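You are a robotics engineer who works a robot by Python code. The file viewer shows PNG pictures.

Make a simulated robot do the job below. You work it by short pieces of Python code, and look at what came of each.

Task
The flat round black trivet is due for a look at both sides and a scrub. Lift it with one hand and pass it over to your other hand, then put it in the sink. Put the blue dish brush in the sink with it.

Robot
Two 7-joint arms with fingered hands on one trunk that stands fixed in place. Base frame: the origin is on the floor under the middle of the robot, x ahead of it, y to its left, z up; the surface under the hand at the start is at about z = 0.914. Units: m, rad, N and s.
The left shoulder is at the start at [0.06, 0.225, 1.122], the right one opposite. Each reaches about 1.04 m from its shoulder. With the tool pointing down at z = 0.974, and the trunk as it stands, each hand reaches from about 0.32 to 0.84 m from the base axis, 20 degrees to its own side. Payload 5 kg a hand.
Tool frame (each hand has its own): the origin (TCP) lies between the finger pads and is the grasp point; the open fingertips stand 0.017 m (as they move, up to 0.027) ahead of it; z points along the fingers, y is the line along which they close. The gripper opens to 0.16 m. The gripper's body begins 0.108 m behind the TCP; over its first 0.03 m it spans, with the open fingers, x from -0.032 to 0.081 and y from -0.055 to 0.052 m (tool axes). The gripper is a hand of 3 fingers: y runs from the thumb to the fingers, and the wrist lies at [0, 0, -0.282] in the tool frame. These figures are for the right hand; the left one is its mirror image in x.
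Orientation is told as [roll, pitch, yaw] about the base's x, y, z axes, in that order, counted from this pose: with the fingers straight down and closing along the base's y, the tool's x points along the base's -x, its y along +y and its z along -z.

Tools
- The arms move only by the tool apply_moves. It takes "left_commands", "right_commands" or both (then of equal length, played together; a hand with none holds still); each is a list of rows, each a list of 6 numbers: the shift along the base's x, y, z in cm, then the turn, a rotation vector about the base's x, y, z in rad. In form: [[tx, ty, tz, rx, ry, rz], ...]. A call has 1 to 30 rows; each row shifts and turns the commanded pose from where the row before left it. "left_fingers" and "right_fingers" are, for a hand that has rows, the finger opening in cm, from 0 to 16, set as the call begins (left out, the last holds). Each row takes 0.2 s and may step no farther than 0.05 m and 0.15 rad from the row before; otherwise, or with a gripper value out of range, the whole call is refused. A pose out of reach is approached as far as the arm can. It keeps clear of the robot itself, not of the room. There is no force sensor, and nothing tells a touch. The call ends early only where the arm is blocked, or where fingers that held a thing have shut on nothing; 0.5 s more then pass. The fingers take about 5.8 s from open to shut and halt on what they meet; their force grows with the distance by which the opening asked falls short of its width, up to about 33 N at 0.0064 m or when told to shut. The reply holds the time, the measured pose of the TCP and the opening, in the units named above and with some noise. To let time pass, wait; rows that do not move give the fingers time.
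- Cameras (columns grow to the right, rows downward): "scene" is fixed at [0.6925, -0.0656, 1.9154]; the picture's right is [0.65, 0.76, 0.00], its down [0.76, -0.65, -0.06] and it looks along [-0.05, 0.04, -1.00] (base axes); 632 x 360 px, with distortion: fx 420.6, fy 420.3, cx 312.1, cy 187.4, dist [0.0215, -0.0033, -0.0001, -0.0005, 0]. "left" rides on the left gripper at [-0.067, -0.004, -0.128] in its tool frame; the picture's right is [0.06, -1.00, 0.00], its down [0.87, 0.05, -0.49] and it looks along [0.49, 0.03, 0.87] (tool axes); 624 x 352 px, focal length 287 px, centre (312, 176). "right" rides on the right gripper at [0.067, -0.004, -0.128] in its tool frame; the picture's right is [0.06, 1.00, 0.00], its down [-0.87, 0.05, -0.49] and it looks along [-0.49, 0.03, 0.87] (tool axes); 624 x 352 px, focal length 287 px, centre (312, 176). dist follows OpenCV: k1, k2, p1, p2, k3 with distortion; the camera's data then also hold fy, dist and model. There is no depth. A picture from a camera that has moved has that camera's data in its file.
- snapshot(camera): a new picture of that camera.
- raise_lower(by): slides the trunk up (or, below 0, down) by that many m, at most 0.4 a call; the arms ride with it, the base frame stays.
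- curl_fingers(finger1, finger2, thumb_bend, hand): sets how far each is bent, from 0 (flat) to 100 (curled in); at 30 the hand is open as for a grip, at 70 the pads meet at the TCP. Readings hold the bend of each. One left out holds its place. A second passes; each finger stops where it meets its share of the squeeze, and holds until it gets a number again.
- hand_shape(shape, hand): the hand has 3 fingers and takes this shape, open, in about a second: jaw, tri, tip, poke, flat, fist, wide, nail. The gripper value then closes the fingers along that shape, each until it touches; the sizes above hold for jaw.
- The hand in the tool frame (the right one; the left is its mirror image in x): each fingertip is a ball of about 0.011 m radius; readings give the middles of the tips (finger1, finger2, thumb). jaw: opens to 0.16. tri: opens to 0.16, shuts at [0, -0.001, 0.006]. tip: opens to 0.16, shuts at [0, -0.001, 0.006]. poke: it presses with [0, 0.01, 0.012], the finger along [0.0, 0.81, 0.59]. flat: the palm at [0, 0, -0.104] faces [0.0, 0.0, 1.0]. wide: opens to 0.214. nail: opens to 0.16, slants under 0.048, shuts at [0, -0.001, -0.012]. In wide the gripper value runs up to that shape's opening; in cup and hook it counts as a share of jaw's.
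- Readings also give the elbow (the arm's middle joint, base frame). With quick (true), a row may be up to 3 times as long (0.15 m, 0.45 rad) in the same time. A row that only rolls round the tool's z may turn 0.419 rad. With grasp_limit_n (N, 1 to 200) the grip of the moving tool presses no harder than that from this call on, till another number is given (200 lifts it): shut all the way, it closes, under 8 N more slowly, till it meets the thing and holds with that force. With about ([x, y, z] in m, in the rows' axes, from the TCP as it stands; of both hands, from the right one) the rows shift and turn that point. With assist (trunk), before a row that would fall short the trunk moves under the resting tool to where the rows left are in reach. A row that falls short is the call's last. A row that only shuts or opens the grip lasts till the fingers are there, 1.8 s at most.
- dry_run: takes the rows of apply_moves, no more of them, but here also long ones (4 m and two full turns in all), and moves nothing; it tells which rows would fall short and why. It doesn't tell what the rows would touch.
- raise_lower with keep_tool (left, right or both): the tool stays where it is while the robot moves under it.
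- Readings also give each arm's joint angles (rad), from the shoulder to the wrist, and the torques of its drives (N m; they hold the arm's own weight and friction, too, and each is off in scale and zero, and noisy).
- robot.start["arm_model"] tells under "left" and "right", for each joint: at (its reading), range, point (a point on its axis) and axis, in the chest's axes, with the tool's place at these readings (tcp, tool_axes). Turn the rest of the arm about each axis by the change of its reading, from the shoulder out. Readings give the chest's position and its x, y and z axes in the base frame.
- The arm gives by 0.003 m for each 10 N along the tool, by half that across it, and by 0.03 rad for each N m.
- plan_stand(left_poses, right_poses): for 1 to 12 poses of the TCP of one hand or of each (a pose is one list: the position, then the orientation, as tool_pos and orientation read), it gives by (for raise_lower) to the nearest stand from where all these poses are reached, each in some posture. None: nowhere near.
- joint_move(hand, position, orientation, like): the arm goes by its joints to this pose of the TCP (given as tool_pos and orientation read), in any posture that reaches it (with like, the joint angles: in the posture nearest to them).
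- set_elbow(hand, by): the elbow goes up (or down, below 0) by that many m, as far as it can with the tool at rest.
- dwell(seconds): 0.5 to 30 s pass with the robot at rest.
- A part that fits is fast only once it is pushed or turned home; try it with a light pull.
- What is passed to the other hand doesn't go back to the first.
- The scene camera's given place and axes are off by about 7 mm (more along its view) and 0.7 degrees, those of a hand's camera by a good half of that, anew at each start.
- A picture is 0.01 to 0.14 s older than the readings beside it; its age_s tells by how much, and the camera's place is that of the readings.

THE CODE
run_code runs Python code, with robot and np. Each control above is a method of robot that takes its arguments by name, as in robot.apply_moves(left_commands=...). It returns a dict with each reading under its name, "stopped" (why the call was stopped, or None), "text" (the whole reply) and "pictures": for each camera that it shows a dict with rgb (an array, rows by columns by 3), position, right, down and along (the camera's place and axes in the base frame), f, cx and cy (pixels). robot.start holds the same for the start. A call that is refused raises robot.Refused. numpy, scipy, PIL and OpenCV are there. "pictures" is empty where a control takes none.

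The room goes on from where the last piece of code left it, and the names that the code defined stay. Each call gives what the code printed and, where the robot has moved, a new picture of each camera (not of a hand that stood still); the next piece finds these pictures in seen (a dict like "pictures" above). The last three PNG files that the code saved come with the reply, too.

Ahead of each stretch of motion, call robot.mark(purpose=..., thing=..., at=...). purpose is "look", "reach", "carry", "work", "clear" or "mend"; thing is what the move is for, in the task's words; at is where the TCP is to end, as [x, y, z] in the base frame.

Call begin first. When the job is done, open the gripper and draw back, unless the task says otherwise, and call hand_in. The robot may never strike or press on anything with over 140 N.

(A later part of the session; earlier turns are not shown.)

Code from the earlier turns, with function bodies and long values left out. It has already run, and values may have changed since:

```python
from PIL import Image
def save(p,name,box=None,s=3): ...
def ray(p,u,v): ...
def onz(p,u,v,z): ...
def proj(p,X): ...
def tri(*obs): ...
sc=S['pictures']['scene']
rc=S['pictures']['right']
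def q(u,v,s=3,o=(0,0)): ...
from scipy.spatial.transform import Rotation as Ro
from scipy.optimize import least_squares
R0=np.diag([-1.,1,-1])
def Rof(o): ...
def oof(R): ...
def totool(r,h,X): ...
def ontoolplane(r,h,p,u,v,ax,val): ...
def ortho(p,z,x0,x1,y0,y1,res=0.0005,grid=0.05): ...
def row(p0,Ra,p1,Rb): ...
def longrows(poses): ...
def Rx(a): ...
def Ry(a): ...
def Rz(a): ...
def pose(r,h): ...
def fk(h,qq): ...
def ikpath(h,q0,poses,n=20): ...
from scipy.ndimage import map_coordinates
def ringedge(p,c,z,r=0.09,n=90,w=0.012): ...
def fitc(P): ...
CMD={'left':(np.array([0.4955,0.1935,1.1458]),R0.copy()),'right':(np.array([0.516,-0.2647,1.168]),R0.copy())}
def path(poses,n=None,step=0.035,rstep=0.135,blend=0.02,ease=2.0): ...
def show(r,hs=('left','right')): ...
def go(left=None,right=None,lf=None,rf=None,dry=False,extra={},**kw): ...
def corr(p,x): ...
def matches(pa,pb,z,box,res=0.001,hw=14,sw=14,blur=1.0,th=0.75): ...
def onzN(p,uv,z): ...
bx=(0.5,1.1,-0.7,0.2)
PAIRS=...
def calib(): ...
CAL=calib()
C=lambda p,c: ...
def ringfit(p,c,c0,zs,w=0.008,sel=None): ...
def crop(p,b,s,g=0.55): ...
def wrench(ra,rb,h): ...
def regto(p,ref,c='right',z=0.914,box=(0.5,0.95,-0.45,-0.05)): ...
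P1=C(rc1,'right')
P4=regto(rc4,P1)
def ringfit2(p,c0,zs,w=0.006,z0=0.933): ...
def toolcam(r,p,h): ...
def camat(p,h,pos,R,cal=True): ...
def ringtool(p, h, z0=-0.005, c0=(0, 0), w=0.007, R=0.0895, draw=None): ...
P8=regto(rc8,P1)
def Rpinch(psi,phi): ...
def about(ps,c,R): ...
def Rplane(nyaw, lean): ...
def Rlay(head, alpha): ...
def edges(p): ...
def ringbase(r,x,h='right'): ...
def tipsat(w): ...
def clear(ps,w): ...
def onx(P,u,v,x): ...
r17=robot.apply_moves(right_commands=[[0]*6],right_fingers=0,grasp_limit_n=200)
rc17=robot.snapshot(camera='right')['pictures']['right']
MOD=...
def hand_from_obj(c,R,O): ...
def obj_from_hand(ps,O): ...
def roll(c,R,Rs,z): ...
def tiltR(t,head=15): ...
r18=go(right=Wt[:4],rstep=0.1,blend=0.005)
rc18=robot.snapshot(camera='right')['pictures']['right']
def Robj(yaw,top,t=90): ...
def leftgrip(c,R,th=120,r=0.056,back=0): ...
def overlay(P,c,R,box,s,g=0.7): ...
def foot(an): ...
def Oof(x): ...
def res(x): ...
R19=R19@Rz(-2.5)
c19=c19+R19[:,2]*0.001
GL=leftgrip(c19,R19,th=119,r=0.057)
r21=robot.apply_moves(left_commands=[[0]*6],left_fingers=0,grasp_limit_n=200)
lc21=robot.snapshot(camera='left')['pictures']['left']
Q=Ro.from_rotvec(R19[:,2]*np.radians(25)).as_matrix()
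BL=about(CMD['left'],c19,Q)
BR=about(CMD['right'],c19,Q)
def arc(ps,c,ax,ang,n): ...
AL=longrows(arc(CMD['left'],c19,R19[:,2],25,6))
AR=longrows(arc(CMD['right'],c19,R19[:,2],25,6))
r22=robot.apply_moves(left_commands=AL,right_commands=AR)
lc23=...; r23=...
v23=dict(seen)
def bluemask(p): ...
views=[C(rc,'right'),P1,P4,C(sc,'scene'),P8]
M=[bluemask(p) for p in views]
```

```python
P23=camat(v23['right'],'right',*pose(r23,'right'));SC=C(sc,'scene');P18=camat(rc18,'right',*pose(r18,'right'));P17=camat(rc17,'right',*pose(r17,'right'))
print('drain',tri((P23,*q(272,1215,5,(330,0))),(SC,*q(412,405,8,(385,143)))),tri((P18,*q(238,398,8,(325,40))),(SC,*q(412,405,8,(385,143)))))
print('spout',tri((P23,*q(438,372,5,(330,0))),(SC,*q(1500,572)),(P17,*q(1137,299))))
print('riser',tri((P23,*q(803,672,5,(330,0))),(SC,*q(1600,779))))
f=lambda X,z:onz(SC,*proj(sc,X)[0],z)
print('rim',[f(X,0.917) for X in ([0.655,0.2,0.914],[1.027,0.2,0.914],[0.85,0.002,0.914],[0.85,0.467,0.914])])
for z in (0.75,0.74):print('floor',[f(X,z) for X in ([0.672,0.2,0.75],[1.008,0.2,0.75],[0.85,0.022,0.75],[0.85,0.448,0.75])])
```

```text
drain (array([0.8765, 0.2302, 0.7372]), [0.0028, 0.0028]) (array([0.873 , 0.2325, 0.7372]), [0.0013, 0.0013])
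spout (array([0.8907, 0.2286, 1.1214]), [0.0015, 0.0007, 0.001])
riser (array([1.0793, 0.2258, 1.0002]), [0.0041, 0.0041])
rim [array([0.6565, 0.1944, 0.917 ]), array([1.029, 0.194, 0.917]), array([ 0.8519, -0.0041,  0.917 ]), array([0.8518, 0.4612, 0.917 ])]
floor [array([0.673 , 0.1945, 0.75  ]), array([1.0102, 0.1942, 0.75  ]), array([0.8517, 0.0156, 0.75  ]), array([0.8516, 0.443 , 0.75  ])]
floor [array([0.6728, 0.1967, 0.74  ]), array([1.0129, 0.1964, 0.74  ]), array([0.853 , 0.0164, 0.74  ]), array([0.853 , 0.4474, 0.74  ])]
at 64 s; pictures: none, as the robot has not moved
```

```python
FZ=0.742
def rr(x0,x1,y0,y1,rad,z,n=40):
    P=[]
    for cx,cy,a0 in ((x1-rad,y1-rad,0),(x0+rad,y1-rad,90),(x0+rad,y0+rad,180),(x1-rad,y0+rad,270)):
        for a in np.radians(np.linspace(a0,a0+90,10)): P.append([cx+rad*np.cos(a),cy+rad*np.sin(a),z])
    P=np.array(P+P[:1]);s=np.r_[0,np.cumsum(np.linalg.norm(np.diff(P,axis=0),axis=1))];t=np.arange(0,s[-1],0.004)
    return np.c_[[np.interp(t,s,P[:,k]) for k in range(3)]].T
from scipy.spatial import cKDTree
WALL=cKDTree(np.vstack([rr(*(np.array([.6565,1.029,-.004,.461,.055,.917])*(1-s)+np.array([.673,1.012,.016,.445,.05,FZ])*s)) for s in np.linspace(0,1,40)]))
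tap=[[0.891,0.23,z] for z in np.arange(1.12,1.18,.005)]+[[0.985-0.094*np.cos(a),0.23,1.18+0.094*np.sin(a)] for a in np.linspace(0,np.pi,50)]+[[1.079,0.23,z] for z in np.arange(.92,1.18,.005)]
TAP=cKDTree(np.array(tap))
def handsph(h,w):
    s=1 if h=='right' else -1;S_=[]
    def cap(a,b,ra,rb):
        for t in np.linspace(0,1,5): S_.append([*(np.array(a)*(1-t)+np.array(b)*t),ra*(1-t)+rb*t])
    for x in (.015,-.015):
        P=[(x,.011+w/2,.006),(x,.031+w*.47,-.010),(x,.056+w*.2,-.051),(x,.042,-.112)]
        for a,b in zip(P[:-1],P[1:]):cap(a,b,.012,.014)
    P=[(0,-.012-w/2,.005),(0,-.024-w*.47,-.018),(0,-.05-w*.42,-.052),(0,-.03,-.112)]
    for a,b in zip(P[:-1],P[1:]):cap(a,b,.013,.016)
    cap((0,-.022,-.135),(0,.022,-.135),.036,.036);cap((0,0,-.16),(0,0,-.21),.04,.032);cap((0,0,-.24),(0,0,-.282),.042,.055)
    S_.append([s*.07,-.004,-.135,.02]);return np.array(S_)
def clr(h,ps,w):
    S_=handsph(h,w);X=ps[0]+S_[:,:3]@ps[1].T;d=WALL.query(X)[0]-S_[:,3]
    return 'wall %.3f(z%.2f) tap %.3f floor %.3f'%(d.min(),S_[d.argmin(),2],(TAP.query(X)[0]-S_[:,3]-.014).min(),(X[:,2]-S_[:,3]).min()-FZ)
def trivet_at(pinch,head,tilt):
    h=np.array([np.cos(np.radians(head)),np.sin(np.radians(head)),0]);t=np.radians(tilt)
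    d=h*np.cos(t)-np.array([0,0,1.])*np.sin(t);n=h*np.sin(t)+np.array([0,0,1.])*np.cos(t)
    R=np.c_[-d,np.cross(n,-d),n]@Rz(-119);return pinch+0.057*d+0.0035*n,R
HD=-38
LW=[(np.array([0.645,0.0,1.128]),Rplane(172,20)),(np.array([0.755,0.125,1.09]),Rlay(-24,82)),(np.array([0.85,0.135,0.975]),Rlay(-33,63)),(np.array([0.915,0.118,0.90]),Rlay(HD,48))]
pp=path([CMD['left']]+LW,step=0.03,blend=0.025);print(len(pp))
for ps in pp[2:]:
    y=ps[1][:,1];head=np.degrees(np.arctan2(-y[1],-y[0]));al=np.degrees(np.arccos(-y[2]))
    c,R=trivet_at(ps[0]+ps[1][:,2]*0.005,head,min(90,al+21));X=c+MOD@R.T
    print(ps[0],'%.0f %.0f'%(head,al),clr('left',ps,0),'trivet wall %.3f tap %.3f low %.3f'%(WALL.query(X)[0].min(),TAP.query(X)[0].min()-.014,X[:,2].min()))
c,R=trivet_at(LW[-1][0]+LW[-1][1][:,2]*0.005,HD,69);tl=list(range(69,3,-1))
RO=roll(c,R,[trivet_at(np.zeros(3),HD,t)[1] for t in tl],FZ);LA=[]
for t,(c,R) in list(zip(tl,RO))[::13]:
    pin=c-trivet_at(np.zeros(3),HD,t)[0];Rh=Rlay(HD,np.interp(t,[4,69],[46,48]));ps=(pin-0.005*Rh[:,2],Rh);LA.append(ps)
    print(t,c,ps[0],clr('left',ps,0),'%.3f'%WALL.query(c+MOD@R.T)[0].min())
print(robot.dry_run(left_commands=longrows([CMD['left']]+LW+LA))['text'])
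ikpath('left',r23['left_joint angles'],[CMD['left']]+LW+LA[::2]+LA[-1:])
Rb=Rz(5)@Ry(-24)@R0;GB=np.array([0.655,-0.312,0.937])-0.006*Rb[:,2]
Rb2=Rz(40)@Ry(-24)@R0;PB=np.array([0.785,0.225,FZ+0.03])
RW=[(BR[0]-0.05*BR[1][:,2],BR[1]),(GB-0.08*Rb[:,2],Rb)]
seq=[CMD['right']]+RW+[(GB,Rb),(GB+[0,0,.07],Rb),(PB*[1,1,0]+[-.02,-.02,0.98],Rb2),(PB,Rb2)]
print(robot.dry_run(right_commands=longrows(seq))['text']);ikpath('right',r23['right_joint angles'],seq);print(clr('right',(PB,Rb2),0.045))
```

```text
20
[ 0.6385 -0.0331  1.1329] -7 92 wall 0.200(z0.01) tap 0.241 floor 0.367 trivet wall 0.078 tap 0.286 low 0.982
[ 0.6471 -0.0071  1.1282] -8 90 wall 0.191(z0.01) tap 0.225 floor 0.363 trivet wall 0.065 tap 0.264 low 0.977
[0.6608 0.0162 1.1227] -10 89 wall 0.183(z0.01) tap 0.206 floor 0.358 trivet wall 0.055 tap 0.238 low 0.972
[0.6781 0.0375 1.1166] -12 87 wall 0.178(z0.01) tap 0.184 floor 0.352 trivet wall 0.050 tap 0.211 low 0.965
[0.6964 0.0584 1.1103] -15 86 wall 0.175(z0.01) tap 0.162 floor 0.347 trivet wall 0.052 tap 0.184 low 0.959
[0.7147 0.0792 1.1039] -18 84 wall 0.174(z0.01) tap 0.141 floor 0.341 trivet wall 0.059 tap 0.157 low 0.953
[0.733  0.0993 1.0971] -21 83 wall 0.172(z0.01) tap 0.120 floor 0.335 trivet wall 0.069 tap 0.133 low 0.946
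[0.7512 0.1159 1.0872] -23 81 wall 0.169(z0.01) tap 0.101 floor 0.325 trivet wall 0.075 tap 0.112 low 0.936
[0.7694 0.1249 1.0712] -25 79 wall 0.162(z-0.01) tap 0.083 floor 0.309 trivet wall 0.074 tap 0.099 low 0.920
[0.7875 0.1283 1.0506] -27 75 wall 0.152(z-0.01) tap 0.067 floor 0.288 trivet wall 0.067 tap 0.095 low 0.899
[0.8056 0.1303 1.0288] -29 72 wall 0.145(z-0.01) tap 0.053 floor 0.266 trivet wall 0.062 tap 0.099 low 0.878
[0.8236 0.1321 1.0069] -30 68 wall 0.138(z0.01) tap 0.039 floor 0.243 trivet wall 0.059 tap 0.108 low 0.856
[0.8418 0.133  0.9852] -32 65 wall 0.129(z0.01) tap 0.026 floor 0.221 trivet wall 0.056 tap 0.121 low 0.835
[0.86   0.1314 0.9636] -34 61 wall 0.120(z0.01) tap 0.024 floor 0.199 trivet wall 0.050 tap 0.139 low 0.814
[0.8783 0.1275 0.9424] -35 56 wall 0.111(z0.01) tap 0.036 floor 0.177 trivet wall 0.041 tap 0.131 low 0.795
[0.8966 0.1228 0.9212] -36 52 wall 0.104(z0.01) tap 0.057 floor 0.154 trivet wall 0.031 tap 0.118 low 0.776
[0.9104 0.1192 0.9053] -38 49 wall 0.095(z0.01) tap 0.055 floor 0.137 trivet wall 0.024 tap 0.111 low 0.763
[0.915 0.118 0.9  ] -38 48 wall 0.090(z0.01) tap 0.054 floor 0.131 trivet wall 0.021 tap 0.110 low 0.759
69 [0.9363 0.1014 0.8277] [0.915  0.118  0.8834] wall 0.088(z0.01) tap 0.058 floor 0.114 0.019
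56 [0.9216 0.1128 0.8197] [0.8916 0.1363 0.8686] wall 0.110(z0.01) tap 0.088 floor 0.099 0.025
43 [0.9088 0.1229 0.8083] [0.8714 0.1521 0.8483] wall 0.095(z-0.14) tap 0.118 floor 0.079 0.030
30 [0.8979 0.1314 0.7966] [0.8549 0.1649 0.8257] wall 0.066(z-0.25) tap 0.146 floor 0.056 0.034
17 [0.8894 0.138  0.782 ] [0.8429 0.1743 0.7989] wall 0.035(z-0.26) tap 0.172 floor 0.029 0.037
4 [0.8837 0.1424 0.7654] [0.836  0.1797 0.7695] wall 0.005(z-0.27) tap 0.197 floor -0.001 0.039
every row is in reach
left fingertips at the last pose, as now bent (base frame): [[0.842, 0.194, 0.757], [0.824, 0.17, 0.757], [0.845, 0.173, 0.775]]
[0.645 0.    1.128] q [-0.52  0.72 -0.32  1.19 -0.24  1.57  2.76] elbow [0.319 0.195 1.43 ] wrist [0.658 0.095 1.393] smin 0.124 err 0.0000
[0.755 0.125 1.09 ] q [-0.4   0.86 -0.37  0.94 -0.48  1.54  2.42] elbow [0.368 0.195 1.381] wrist [0.719 0.141 1.369] smin 0.094 err 0.0000
[0.85  0.135 0.975] q [-0.15  0.95 -0.16  1.06 -0.2   0.88  2.34] elbow [0.406 0.25  1.329] wrist [0.743 0.205 1.226] smin 0.096 err 0.0000
[0.915 0.118 0.9  ] q [ 0.07  1.14  0.12  0.95 -0.05  0.58  2.1 ] elbow [0.44  0.291 1.239] wrist [0.766 0.234 1.109] smin 0.102 err 0.0000
[0.915  0.118  0.8834] q [ 0.08  1.16  0.13  0.95 -0.04  0.56  2.09] elbow [0.443 0.292 1.229] wrist [0.766 0.234 1.093] smin 0.102 err 0.0000
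[0.8714 0.1521 0.8483] q [0.22 1.09 0.23 1.21 0.   0.36 2.03] elbow [0.427 0.346 1.24 ] wrist [0.72  0.27  1.055] smin 0.104 err 0.0000
[0.8429 0.1743 0.7989] q [0.35 1.12 0.32 1.32 0.01 0.23 1.97] elbow [0.419 0.385 1.214] wrist [0.69  0.294 1.003] smin 0.134 err 0.0000
[0.836  0.1797 0.7695] q [0.4  1.17 0.36 1.32 0.   0.19 1.93] elbow [0.419 0.396 1.191] wrist [0.682 0.3   0.972] smin 0.146 err 0.0000
right hand would fall short: row 5, 6 (row 5: the arm would meet the other arm; short by 0.255 m and 0.297 rad; another posture of the arm reaches the last pose; with assist the robot looks for a place from which the rows are in reach)
right fingertips at the last pose, as now bent (base frame): [[0.757, 0.239, 0.76], [0.778, 0.257, 0.772], [0.804, 0.204, 0.767]]
[ 0.6095 -0.1993  1.1121] q [ 1.    0.84  0.8   1.71  0.4   1.38 -1.01] elbow [ 0.255 -0.546  1.269] wrist [ 0.556 -0.475  1.093] smin 0.180 err 0.0000
[ 0.6202 -0.315   1.0156] q [ 0.66  0.36  0.69  1.98 -1.12  0.72 -1.27] elbow [ 0.208 -0.43   1.437] wrist [ 0.506 -0.325  1.273] smin 0.133 err 0.0000
[ 0.6526 -0.3122  0.9425] q [ 0.57  0.53  0.57  1.93 -1.31  0.64 -1.07] elbow [ 0.266 -0.44   1.395] wrist [ 0.538 -0.322  1.2  ] smin 0.125 err 0.0000
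[ 0.6526 -0.3122  1.0125] q [ 0.61  0.44  0.67  1.88 -1.15  0.78 -1.28] elbow [ 0.236 -0.433  1.42 ] wrist [ 0.538 -0.322  1.27 ] smin 0.126 err 0.0000
[0.765 0.205 0.98 ] q [-0.31  1.27  0.65  0.84 -1.33  1.23 -1.71] elbow [ 0.427 -0.12   1.254] wrist [0.677 0.131 1.237] smin 0.083 err 0.0000
[0.785 0.225 0.772] q [-0.3   1.65  0.63  0.58 -1.35  1.01 -1.71] elbow [ 0.433 -0.072  1.112] wrist [0.697 0.151 1.029] smin 0.049 err 0.0000
wall 0.015(z-0.14) tap 0.159 floor 0.006
at 64 s; pictures: scene
```

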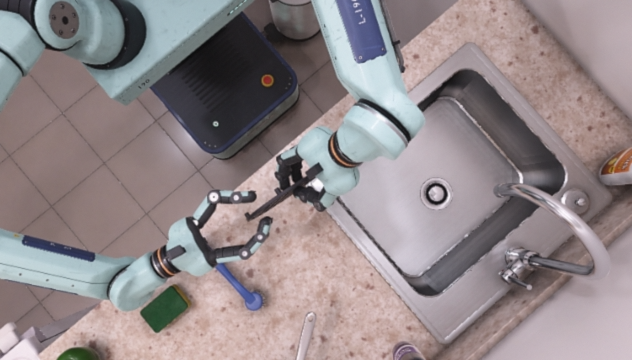

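```python
HD=-42
LW=[(np.array([0.645,0.0,1.128]),Rplane(172,20)),(np.array([0.75,0.12,1.09]),Rlay(-24,80)),(np.array([0.835,0.135,0.975]),Rlay(-34,59)),(np.array([0.918,0.115,0.90]),Rlay(HD,47))]
n=23
pp=path([CMD['left']]+LW,n=n,step=0.03,blend=0.015)
print([clr('left',ps,0)[17:28] for ps in pp[8:]])
t=robot.dry_run(left_commands=longrows(pp),right_commands=longrows(path([CMD['right']]+RW,n=n,step=0.03,blend=0.015)))['text'];print(t)
if t.startswith('every'):
    robot.mark(purpose='carry',thing='trivet',at=[0.86,0.16,0.77])
    r24=go(left=LW,right=RW,rf=4.5,n=n,step=0.03,blend=0.015)
```

```text
[' tap 0.151 ', ' tap 0.134 ', ' tap 0.119 ', ' tap 0.104 ', ') tap 0.091', ') tap 0.080', ') tap 0.069', ') tap 0.059', ') tap 0.049', ') tap 0.041', ' tap 0.038 ', ' tap 0.041 ', ' tap 0.051 ', ' tap 0.055 ', ' tap 0.049 ', ' tap 0.047 ']
every row is in reach
left fingertips at the last pose, as now bent (base frame): [[0.925, 0.129, 0.888], [0.905, 0.107, 0.888], [0.926, 0.108, 0.905]]
right fingertips at the last pose, as now bent (base frame): [[0.605, -0.288, 1.003], [0.632, -0.286, 1.015], [0.623, -0.344, 1.01]]
t 70.1 stopped None chest [-0.0002, -0.0012, 1.1225]
  left tool_pos [0.9176, 0.1149, 0.901]
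  left orientation [-0.746, 0.002, 0.84]
  left grip_width 0.0034
  left bend [70.0, 70.0, 69.0]
  left fingertips [[-0.0148, 0.0112, 0.0064], [0.0144, 0.0107, 0.0051], [0.0, -0.0124, 0.0032]]
  left joint angles [0.098, 1.168, 0.161, 0.894, -0.044, 0.656, 1.983]
  left joint torques [-13.28, -36.13, 6.5, -12.12, 1.06, -0.94, 0.09]
  left elbow [0.4412, 0.2966, 1.2262]
  right tool_pos [0.6179, -0.3149, 1.0153]
  right orientation [0.002, -0.419, 0.082]
  right grip_width 0.0448
  right bend [59.0, 59.0, 59.0]
  right fingertips [[0.0149, 0.0322, 0.0057], [-0.0161, 0.033, 0.0059], [-0.0001, -0.0343, 0.0049]]
  right joint angles [0.667, 0.354, 0.689, 1.988, -1.114, 0.71, -1.257]
  right joint torques [-7.37, -13.73, 6.08, -8.93, -0.21, -0.38, 0.09]
  right elbow [0.2049, -0.4271, 1.4374]
at 70 s; pictures: scene, right, left
```

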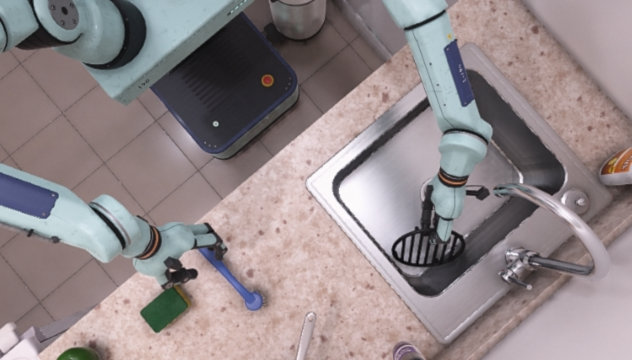

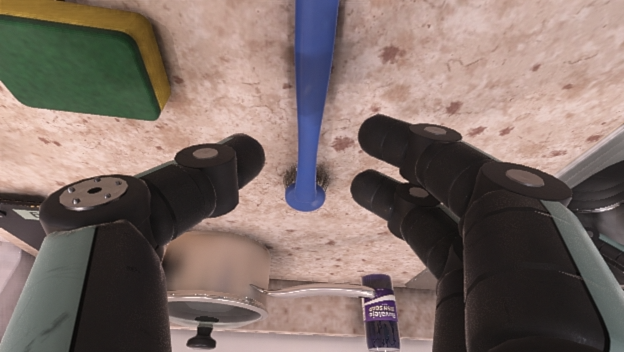

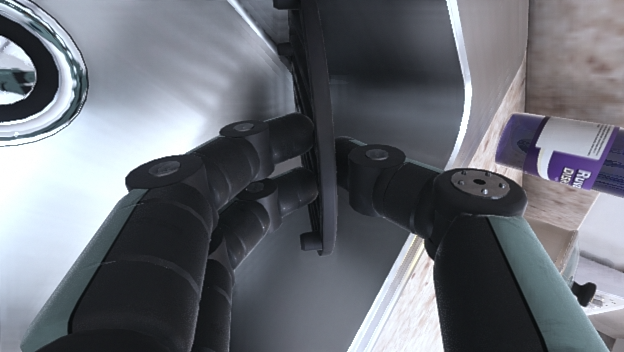

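```python
v24=dict(seen)
for p,r in ((lc23,r23),(lc21,r21)):
    pl=camat(p,'left',*pose(r,'left'),cal=False);pl=dict(pl);I=np.asarray(pl['rgb']).astype(float)*[1.0,0.93,0.9];pl['rgb']=I.astype(np.uint8)
    m=matches(rc,pl,0.914,bx,blur=1.2,th=0.7);print(len(m));PAIRS.append(('right',rc,'left',pl,m))
CAL['left']=calib()['left']
PL=camat(v24['left'],'left',*pose(r24,'left'))
Image.fromarray(crop(v24['left'],(0,0,440,352),4,0.55)).save('a.png')
Image.fromarray(np.hstack([ortho(p,0.74,0.81,0.94,0.165,0.295,res=0.0002,grid=0.02) for p in (SC,PL)])).save('b.png')
ps=pose(r24,'left');c,R=trivet_at(ps[0]+ps[1][:,2]*0.005,HD,56)
Image.fromarray(np.hstack([overlay(C(v24['scene'],'scene'),c,R,(375,190,485,278),8),overlay(PL,c,R,(200,0,440,352),2)])).save('c.png')
```

```text
216
223
[ 0.0002  0.0053 -0.0055  0.0012 -0.0046 -0.0031] [ 0.0003  0.0019  0.0019  0.0052  0.0051 -0.0036] [-0.0037  0.0018 -0.0027  0.0022  0.0057 -0.0014 -0.0009] 0.0006999842593992065
at 70 s; pictures: a.png, b.png, c.png
```

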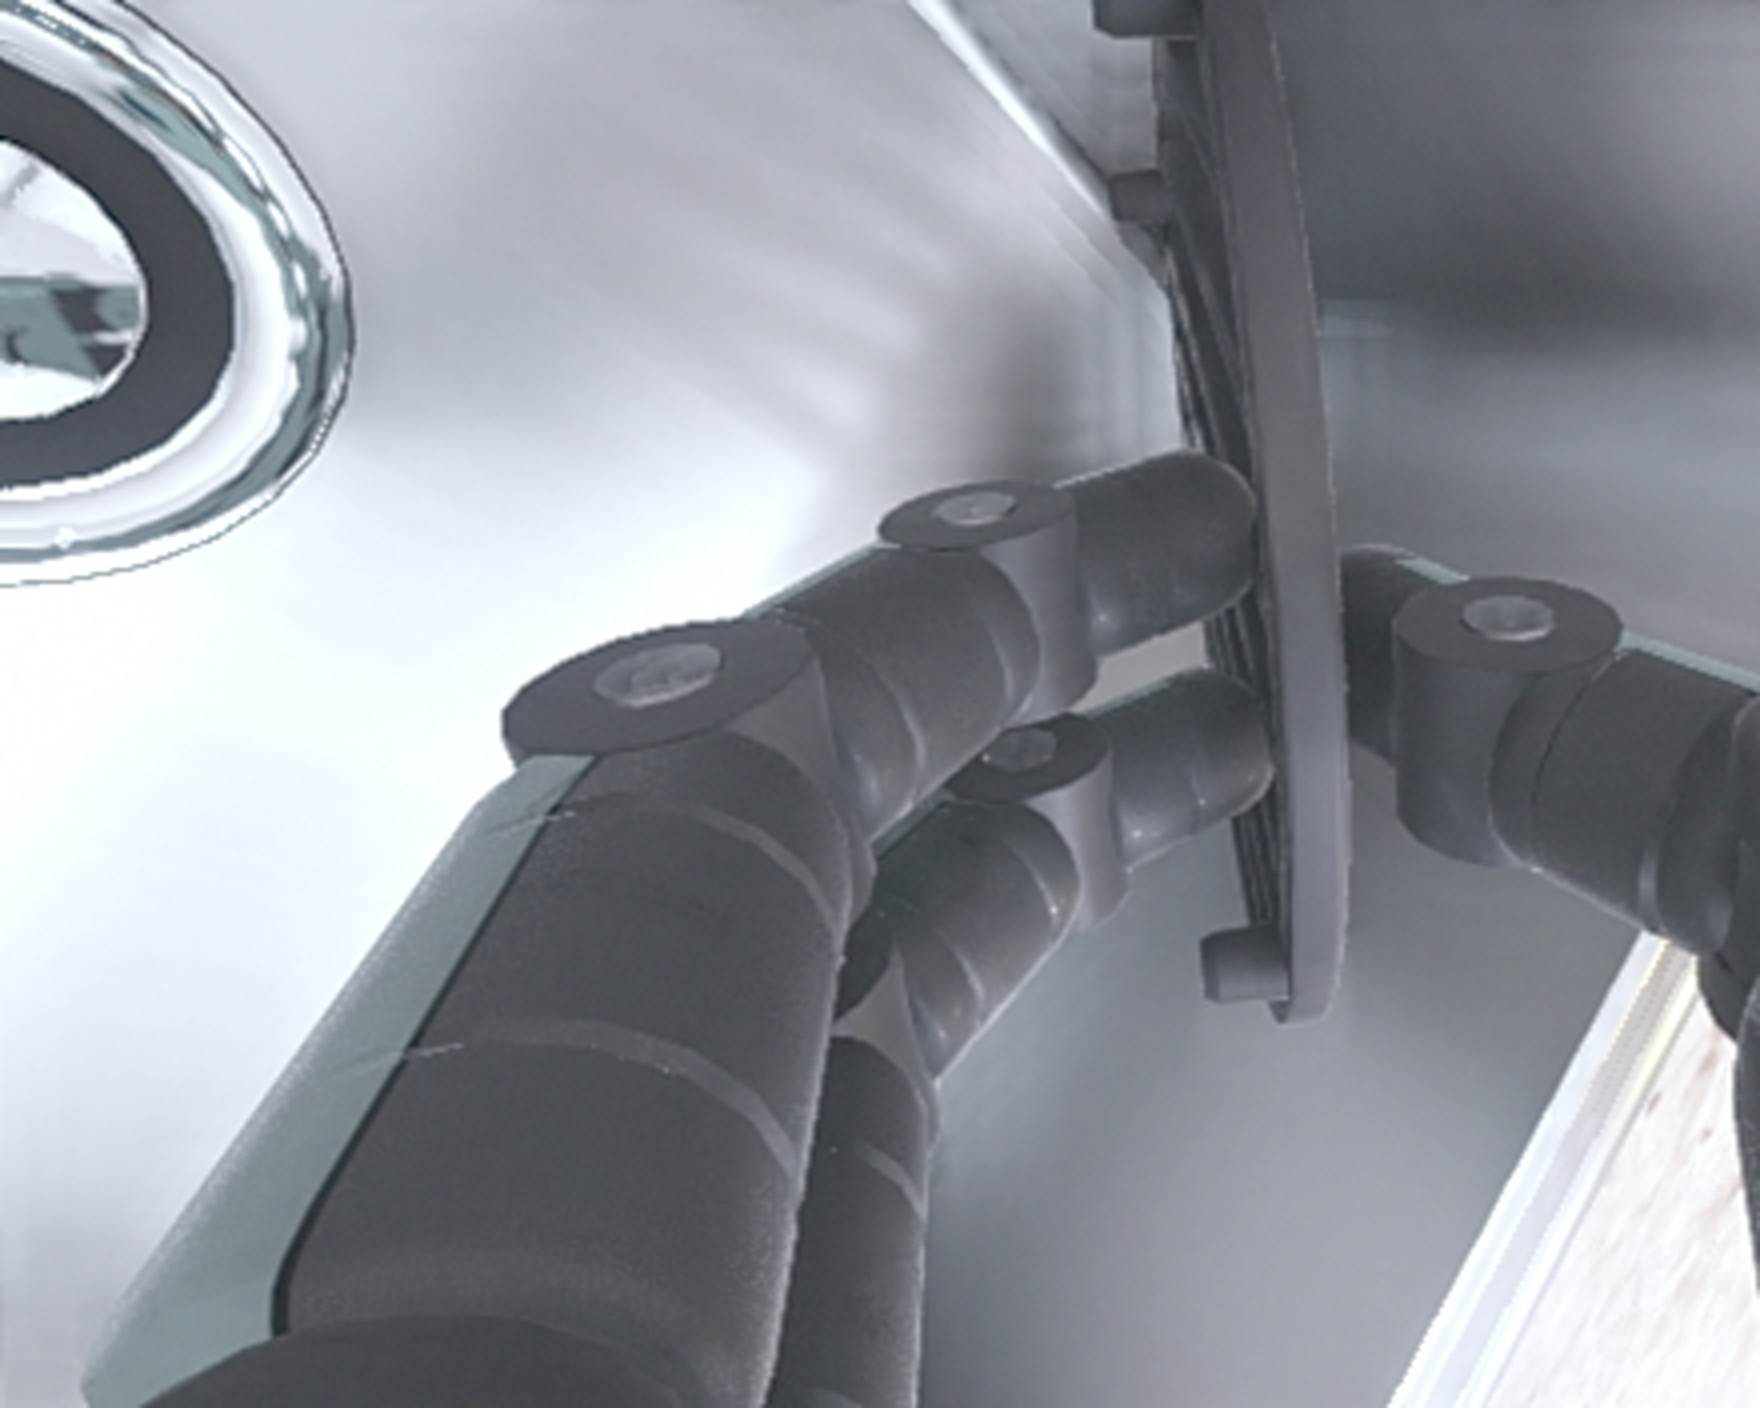

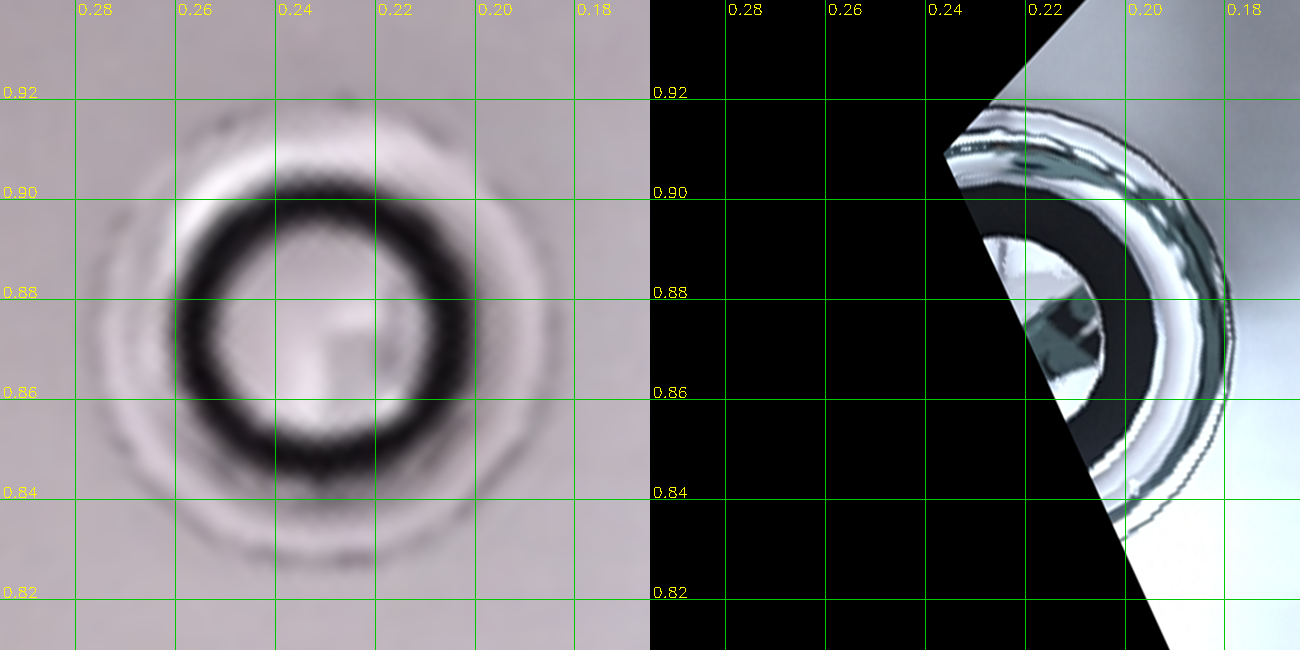

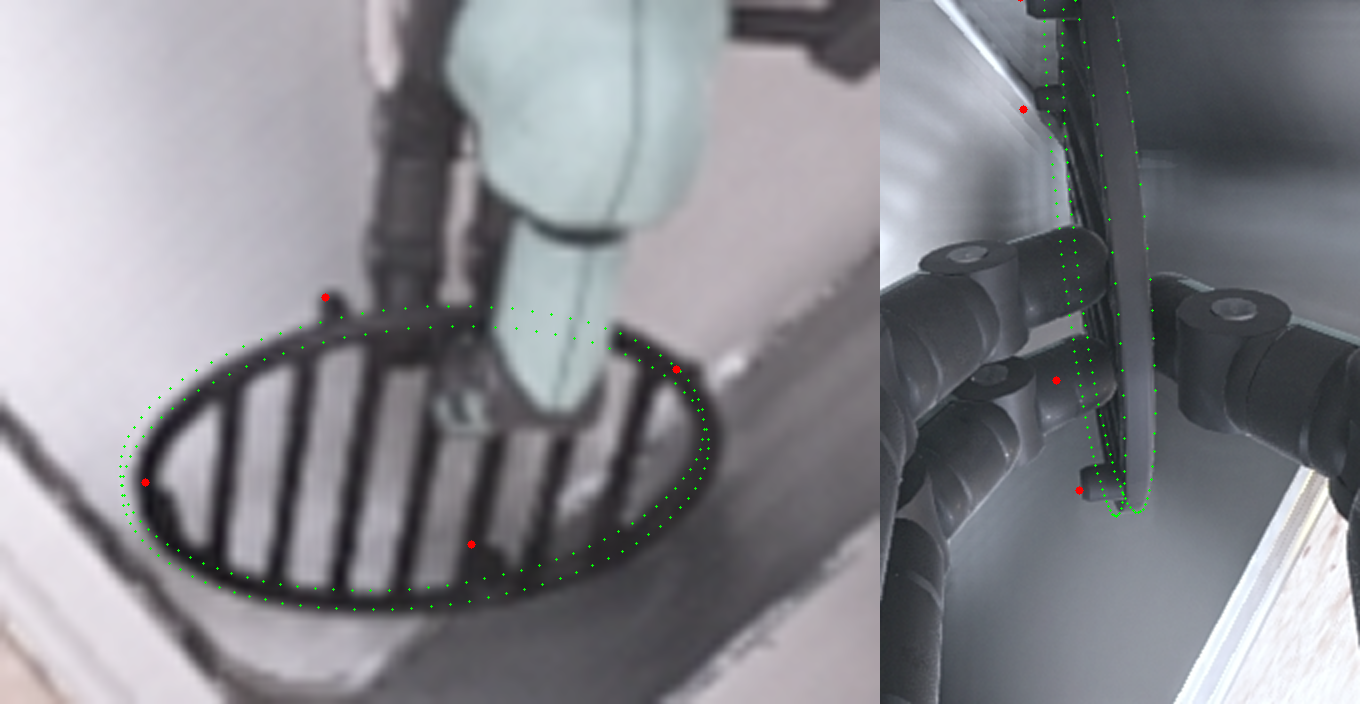

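```python
def laypath(fz,cen,tilts,alphas):
    tl=list(range(0,56));c,R=trivet_at(np.zeros(3),HD,0)
    RO=roll(np.array([*cen,fz+0.018]),R,[trivet_at(np.zeros(3),HD,t)[1] for t in tl],fz);out=[]
    for t,al in zip(tilts,alphas):
        c,R=RO[t];pin=c-trivet_at(np.zeros(3),HD,t)[0];Rh=Rlay(HD,al);ps=(pin-0.005*Rh[:,2],Rh);out.append(ps)
        print(t,c,ps[0],clr('left',ps,0),'%.3f'%WALL.query(c+MOD@R.T)[0].min())
    return out
LA=laypath(0.745,(0.896,0.121),(54,43,32,20,10,5),(47,47,47,46,46,46))
r25=go(left=LA[:4],step=0.016,blend=0.006)
v25={c:robot.snapshot(camera=c)['pictures'][c] for c in ('scene','left')}
PL=camat(v25['left'],'left',*pose(r25,'left'))
ps=pose(r25,'left');c,R=trivet_at(ps[0]+ps[1][:,2]*0.005,HD,20)
Image.fromarray(overlay(PL,c,R,(0,0,624,352),3,0.55)).save('a.png')
Image.fromarray(overlay(C(v25['scene'],'scene'),c,R,(350,160,490,300),7)).save('b.png')
```

```text
54 [0.9308 0.0896 0.8211] [0.9013 0.1162 0.8688] wall 0.092(z0.01) tap 0.072 floor 0.099 0.004
43 [0.9207 0.0988 0.8113] [0.8854 0.1306 0.8513] wall 0.104(z0.01) tap 0.095 floor 0.081 0.008
32 [0.9119 0.1067 0.8016] [0.872  0.1426 0.8325] wall 0.086(z-0.27) tap 0.117 floor 0.063 0.011
20 [0.9041 0.1137 0.7886] [0.8608 0.1527 0.8084] wall 0.056(z-0.28) tap 0.145 floor 0.038 0.014
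10 [0.8992 0.1181 0.7763] [0.8544 0.1584 0.7863] wall 0.034(z-0.28) tap 0.163 floor 0.016 0.016
5 [0.8974 0.1198 0.7697] [0.8524 0.1603 0.7748] wall 0.024(z-0.28) tap 0.172 floor 0.004 0.017
t 73.3 stopped None chest [-0.0005, -0.0011, 1.1225]
  left tool_pos [0.8606, 0.1542, 0.809]
  left orientation [-0.77, -0.002, 0.836]
  left grip_width 0.0034
  left bend [69.0, 68.0, 69.0]
  left fingertips [[-0.0152, 0.0119, 0.0079], [0.0156, 0.0136, 0.0065], [-0.0004, -0.0102, 0.0031]]
  left joint angles [0.307, 1.161, 0.307, 1.206, 0.047, 0.347, 1.845]
  left joint torques [-9.88, -30.22, 7.8, -7.09, 0.51, -0.25, 0.16]
  left elbow [0.4291, 0.372, 1.2036]
at 73 s; pictures: scene, left, a.png, b.png
```

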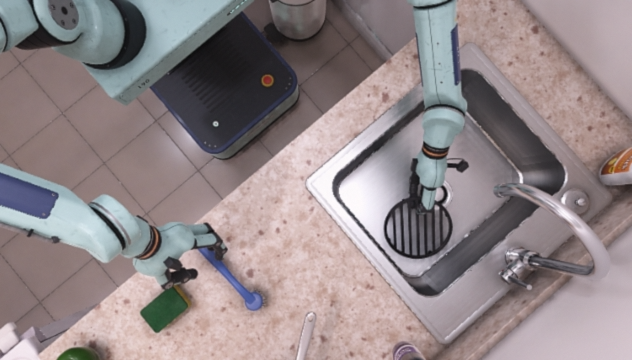

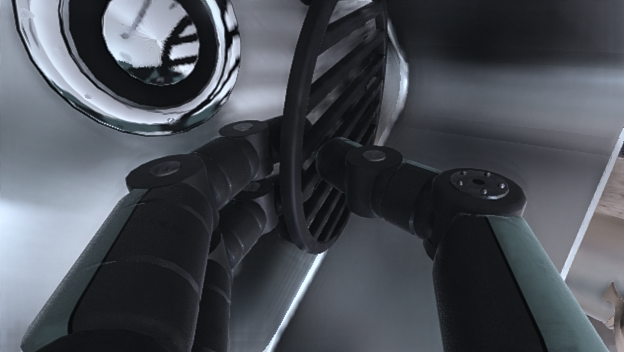

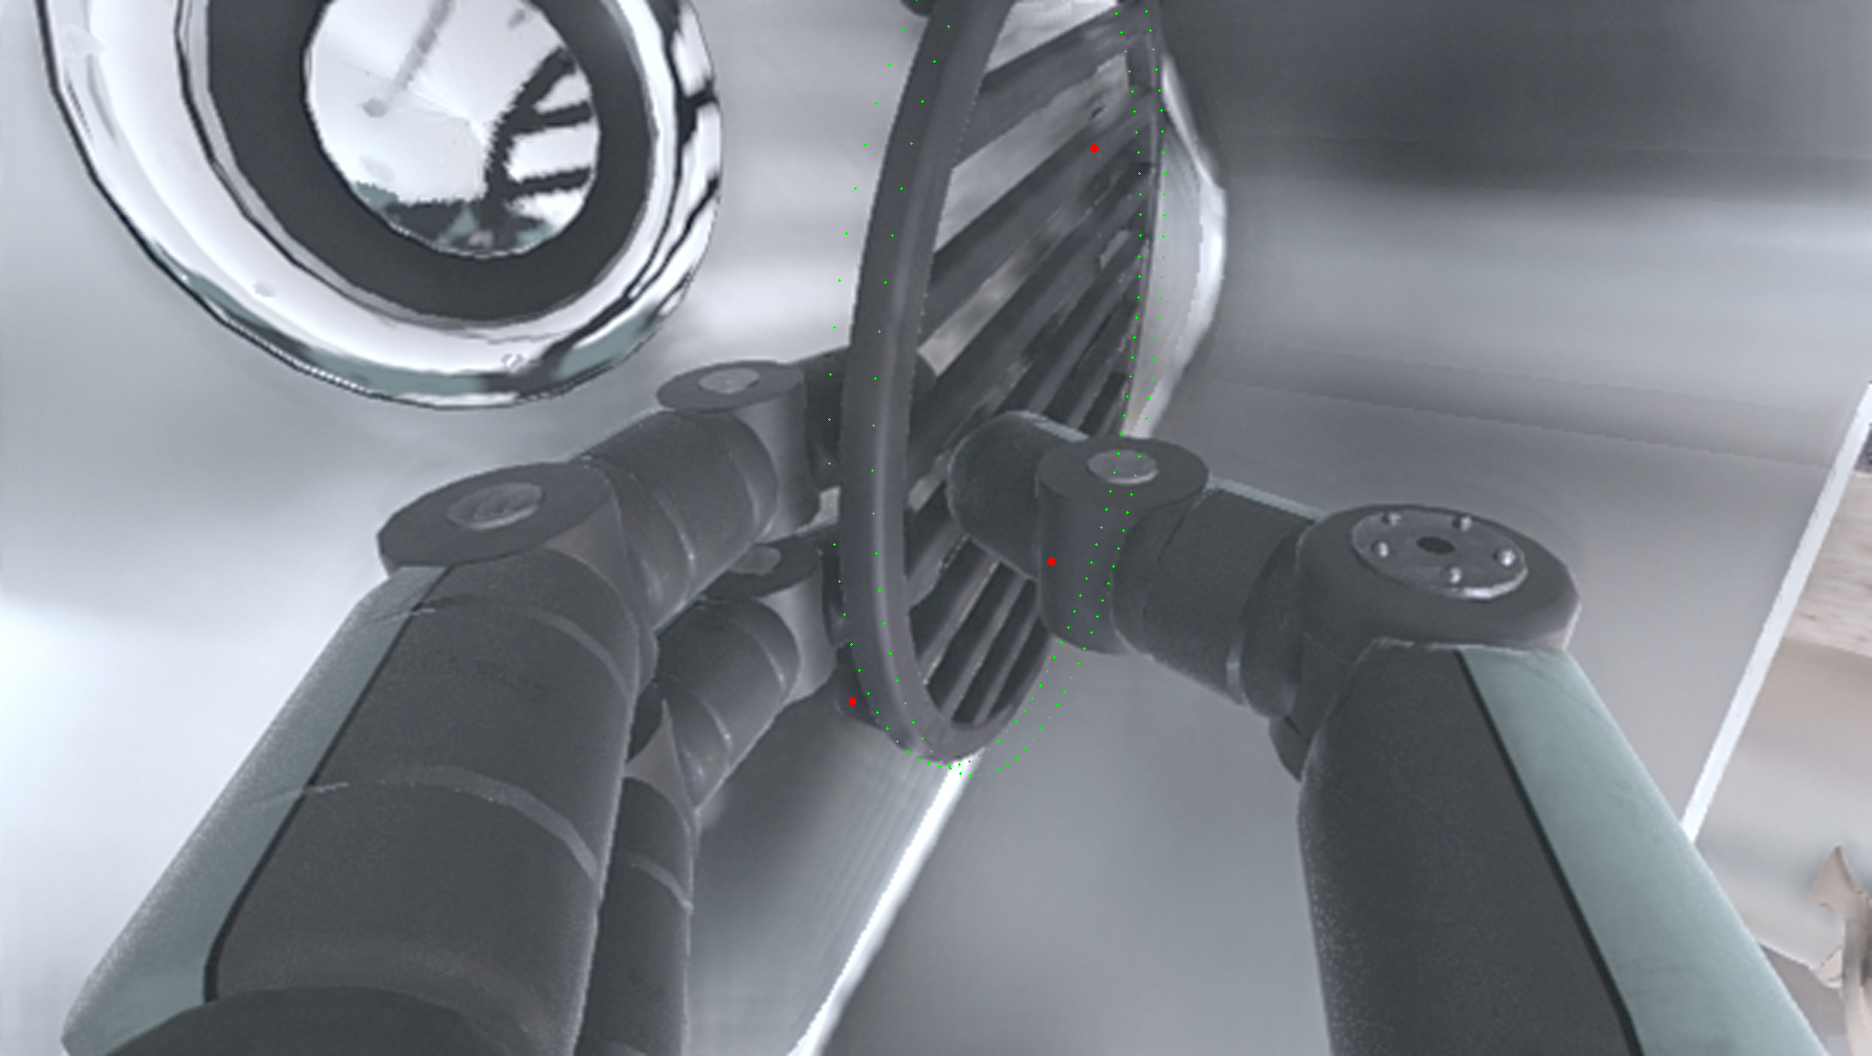

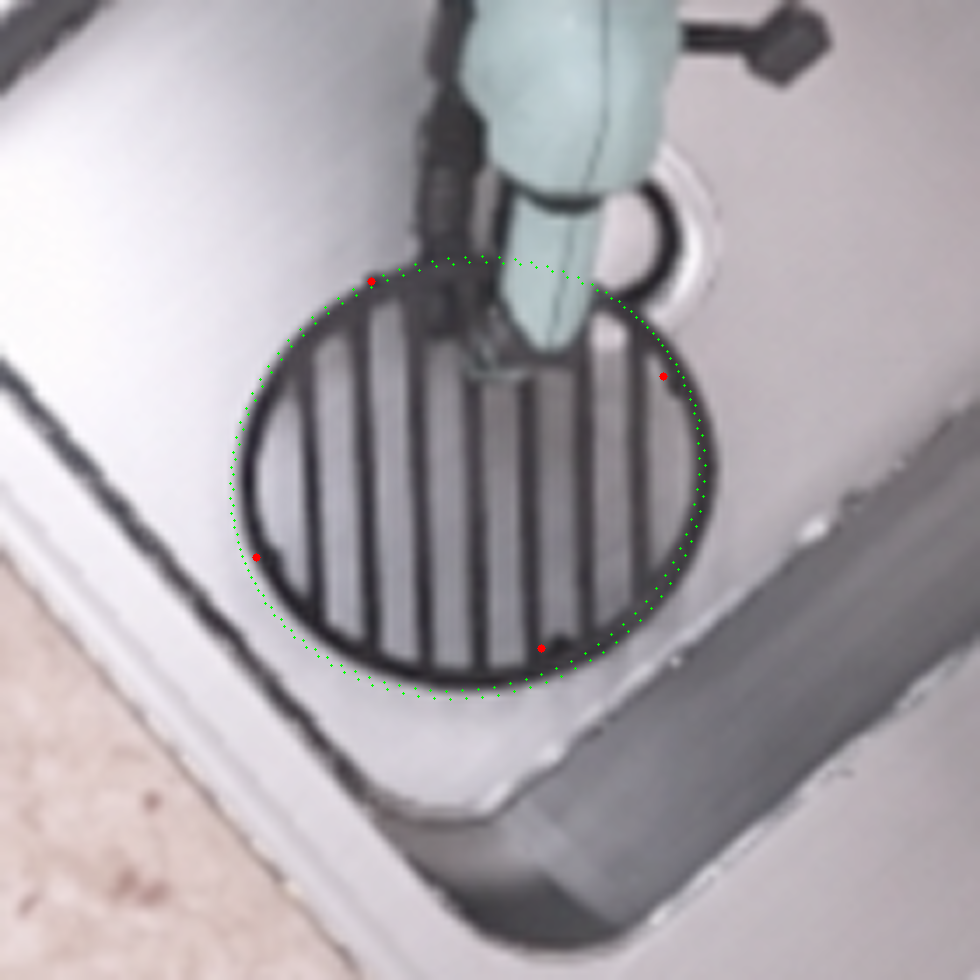

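```python
PL24=camat(v24['left'],'left',*pose(r24,'left'))
d24=[q(*p,4) for p in ((170,10),(260,100),(325,205),(354,330),(320,450),(240,527),(130,570),(10,586))]
d25=[q(*p) for p in ((40,10),(50,90),(90,185),(160,275),(260,353),(370,398),(480,408),(590,385),(675,320),(715,220),(718,110),(695,20))]
for z in (0.735,0.74,0.745,0.75): print(z,fitc(onzN(PL24,d24,z)),fitc(onzN(PL,d25,z)))
def fitring(P,top,bot,c,R):
    def res(x):
        Rn=Ro.from_rotvec(x[3:]).as_matrix()@R;cn=c+x[:3];a=np.radians(np.arange(0,360,.25));e=[]
        for pts,dz,rad in ((top,-0.0005,.0893),(bot,-0.0065,.0893)):
            uv=proj(P,cn+np.c_[rad*np.cos(a),rad*np.sin(a),0*a+dz]@Rn.T)
            for p in pts:
                i=np.linalg.norm(uv-p,axis=1).argmin();t=uv[(i+1)%len(a)]-uv[i-1];t/=np.linalg.norm(t);d=np.array(p)-uv[i];e.append(t[0]*d[1]-t[1]*d[0])
        return np.r_[np.array(e)/0.7,x[:3]/0.003,x[3:]/0.1]
    f=least_squares(res,np.zeros(6),x_scale=[.001]*3+[.01]*3);return c+f.x[:3],Ro.from_rotvec(f.x[3:]).as_matrix()@R,f.fun.round(1)
c25,R25,e=fitring(PL,[q(*p) for p in ((1150,15),(1160,120),(1148,270),(1122,425),(1048,655),(1005,730),(950,764))],[q(*p) for p in ((930,15),(885,160),(852,330),(838,510),(850,650),(895,735))],c,R)
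X=c25+MOD@R25.T;print(c25,R25[:,2],np.degrees(np.arccos(R25[2,2])),e,'lowest',X[X[:,2].argmin()])
print([c25+R25@foot(a) for a in (57,147,237,327)])
```

```text
0.735 (array([0.8721, 0.2274, 0.0499]), np.float64(0.0004)) (array([0.8741, 0.224 , 0.0492]), np.float64(0.0005))
0.74 (array([0.8726, 0.2273, 0.049 ]), np.float64(0.0004)) (array([0.8731, 0.2252, 0.0478]), np.float64(0.0005))
0.745 (array([0.8731, 0.2273, 0.048 ]), np.float64(0.0004)) (array([0.872 , 0.2264, 0.0463]), np.float64(0.0005))
0.75 (array([0.8735, 0.2272, 0.0471]), np.float64(0.0004)) (array([0.8709, 0.2276, 0.0449]), np.float64(0.0004))
[0.9043 0.1162 0.7874] [ 0.2265 -0.2898  0.9299] 21.57787781588749 [-0.9  1.2 -0.1 -0.3 -0.5  0.5  0.6  0.8 -0.9 -0.8  0.5  1.6 -1.8  0.1
  0.3 -0.6  0.6 -0.2 -0.2] lowest [0.9803 0.1004 0.7446]
[array([0.9241, 0.2008, 0.7895]), array([0.821 , 0.1393, 0.7955]), array([0.8764, 0.0421, 0.7517]), array([0.9795, 0.1035, 0.7457])]
at 73 s; pictures: none, as the robot has not moved
```

```python
FZ=0.744
hv=np.array([np.cos(np.radians(HD)),np.sin(np.radians(HD)),0])
def lowpose(back,al,w,gap=0.0015):
    R=Rlay(HD,al);S_=handsph('left',w);p=LA[5][0]-hv*back;p[2]=FZ+gap-((S_[:,:3]@R.T)[:,2]-S_[:,3]).min();return (p,R)
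D0=lowpose(0,45,0.002,0.002);print(D0[0],clr('left',D0,0))
r26=go(left=[LA[4],D0],step=0.011,blend=0.004)
lc26=robot.snapshot(camera='left')['pictures']['left']
Image.fromarray(crop(lc26,(0,0,624,352),3,0.55)).save('a.png')
print(wrench(r25,r26,'left'))
```

```text
[0.8524 0.1603 0.7755] wall 0.020(z-0.28) tap 0.176 floor 0.003
t 74.9 stopped None chest [-0.0007, -0.0012, 1.1225]
  left tool_pos [0.8524, 0.1606, 0.777]
  left orientation [-0.796, 0.003, 0.842]
  left grip_width 0.0035
  left bend [68.0, 67.0, 69.0]
  left fingertips [[-0.0151, 0.0136, 0.0085], [0.0152, 0.0157, 0.0075], [-0.0002, -0.0092, 0.0021]]
  left joint angles [0.382, 1.208, 0.372, 1.227, 0.061, 0.286, 1.785]
  left joint torques [-9.58, -26.93, 6.85, -4.58, 0.09, 0.26, 0.07]
  left elbow [0.4284, 0.3857, 1.176]
(array([1.492 , 1.1142, 3.8639]), array([-0.0082, -0.1892,  0.325 ,  0.4291, -0.2553, -0.0799, -0.0899]))
at 75 s; pictures: scene, left, a.png
```

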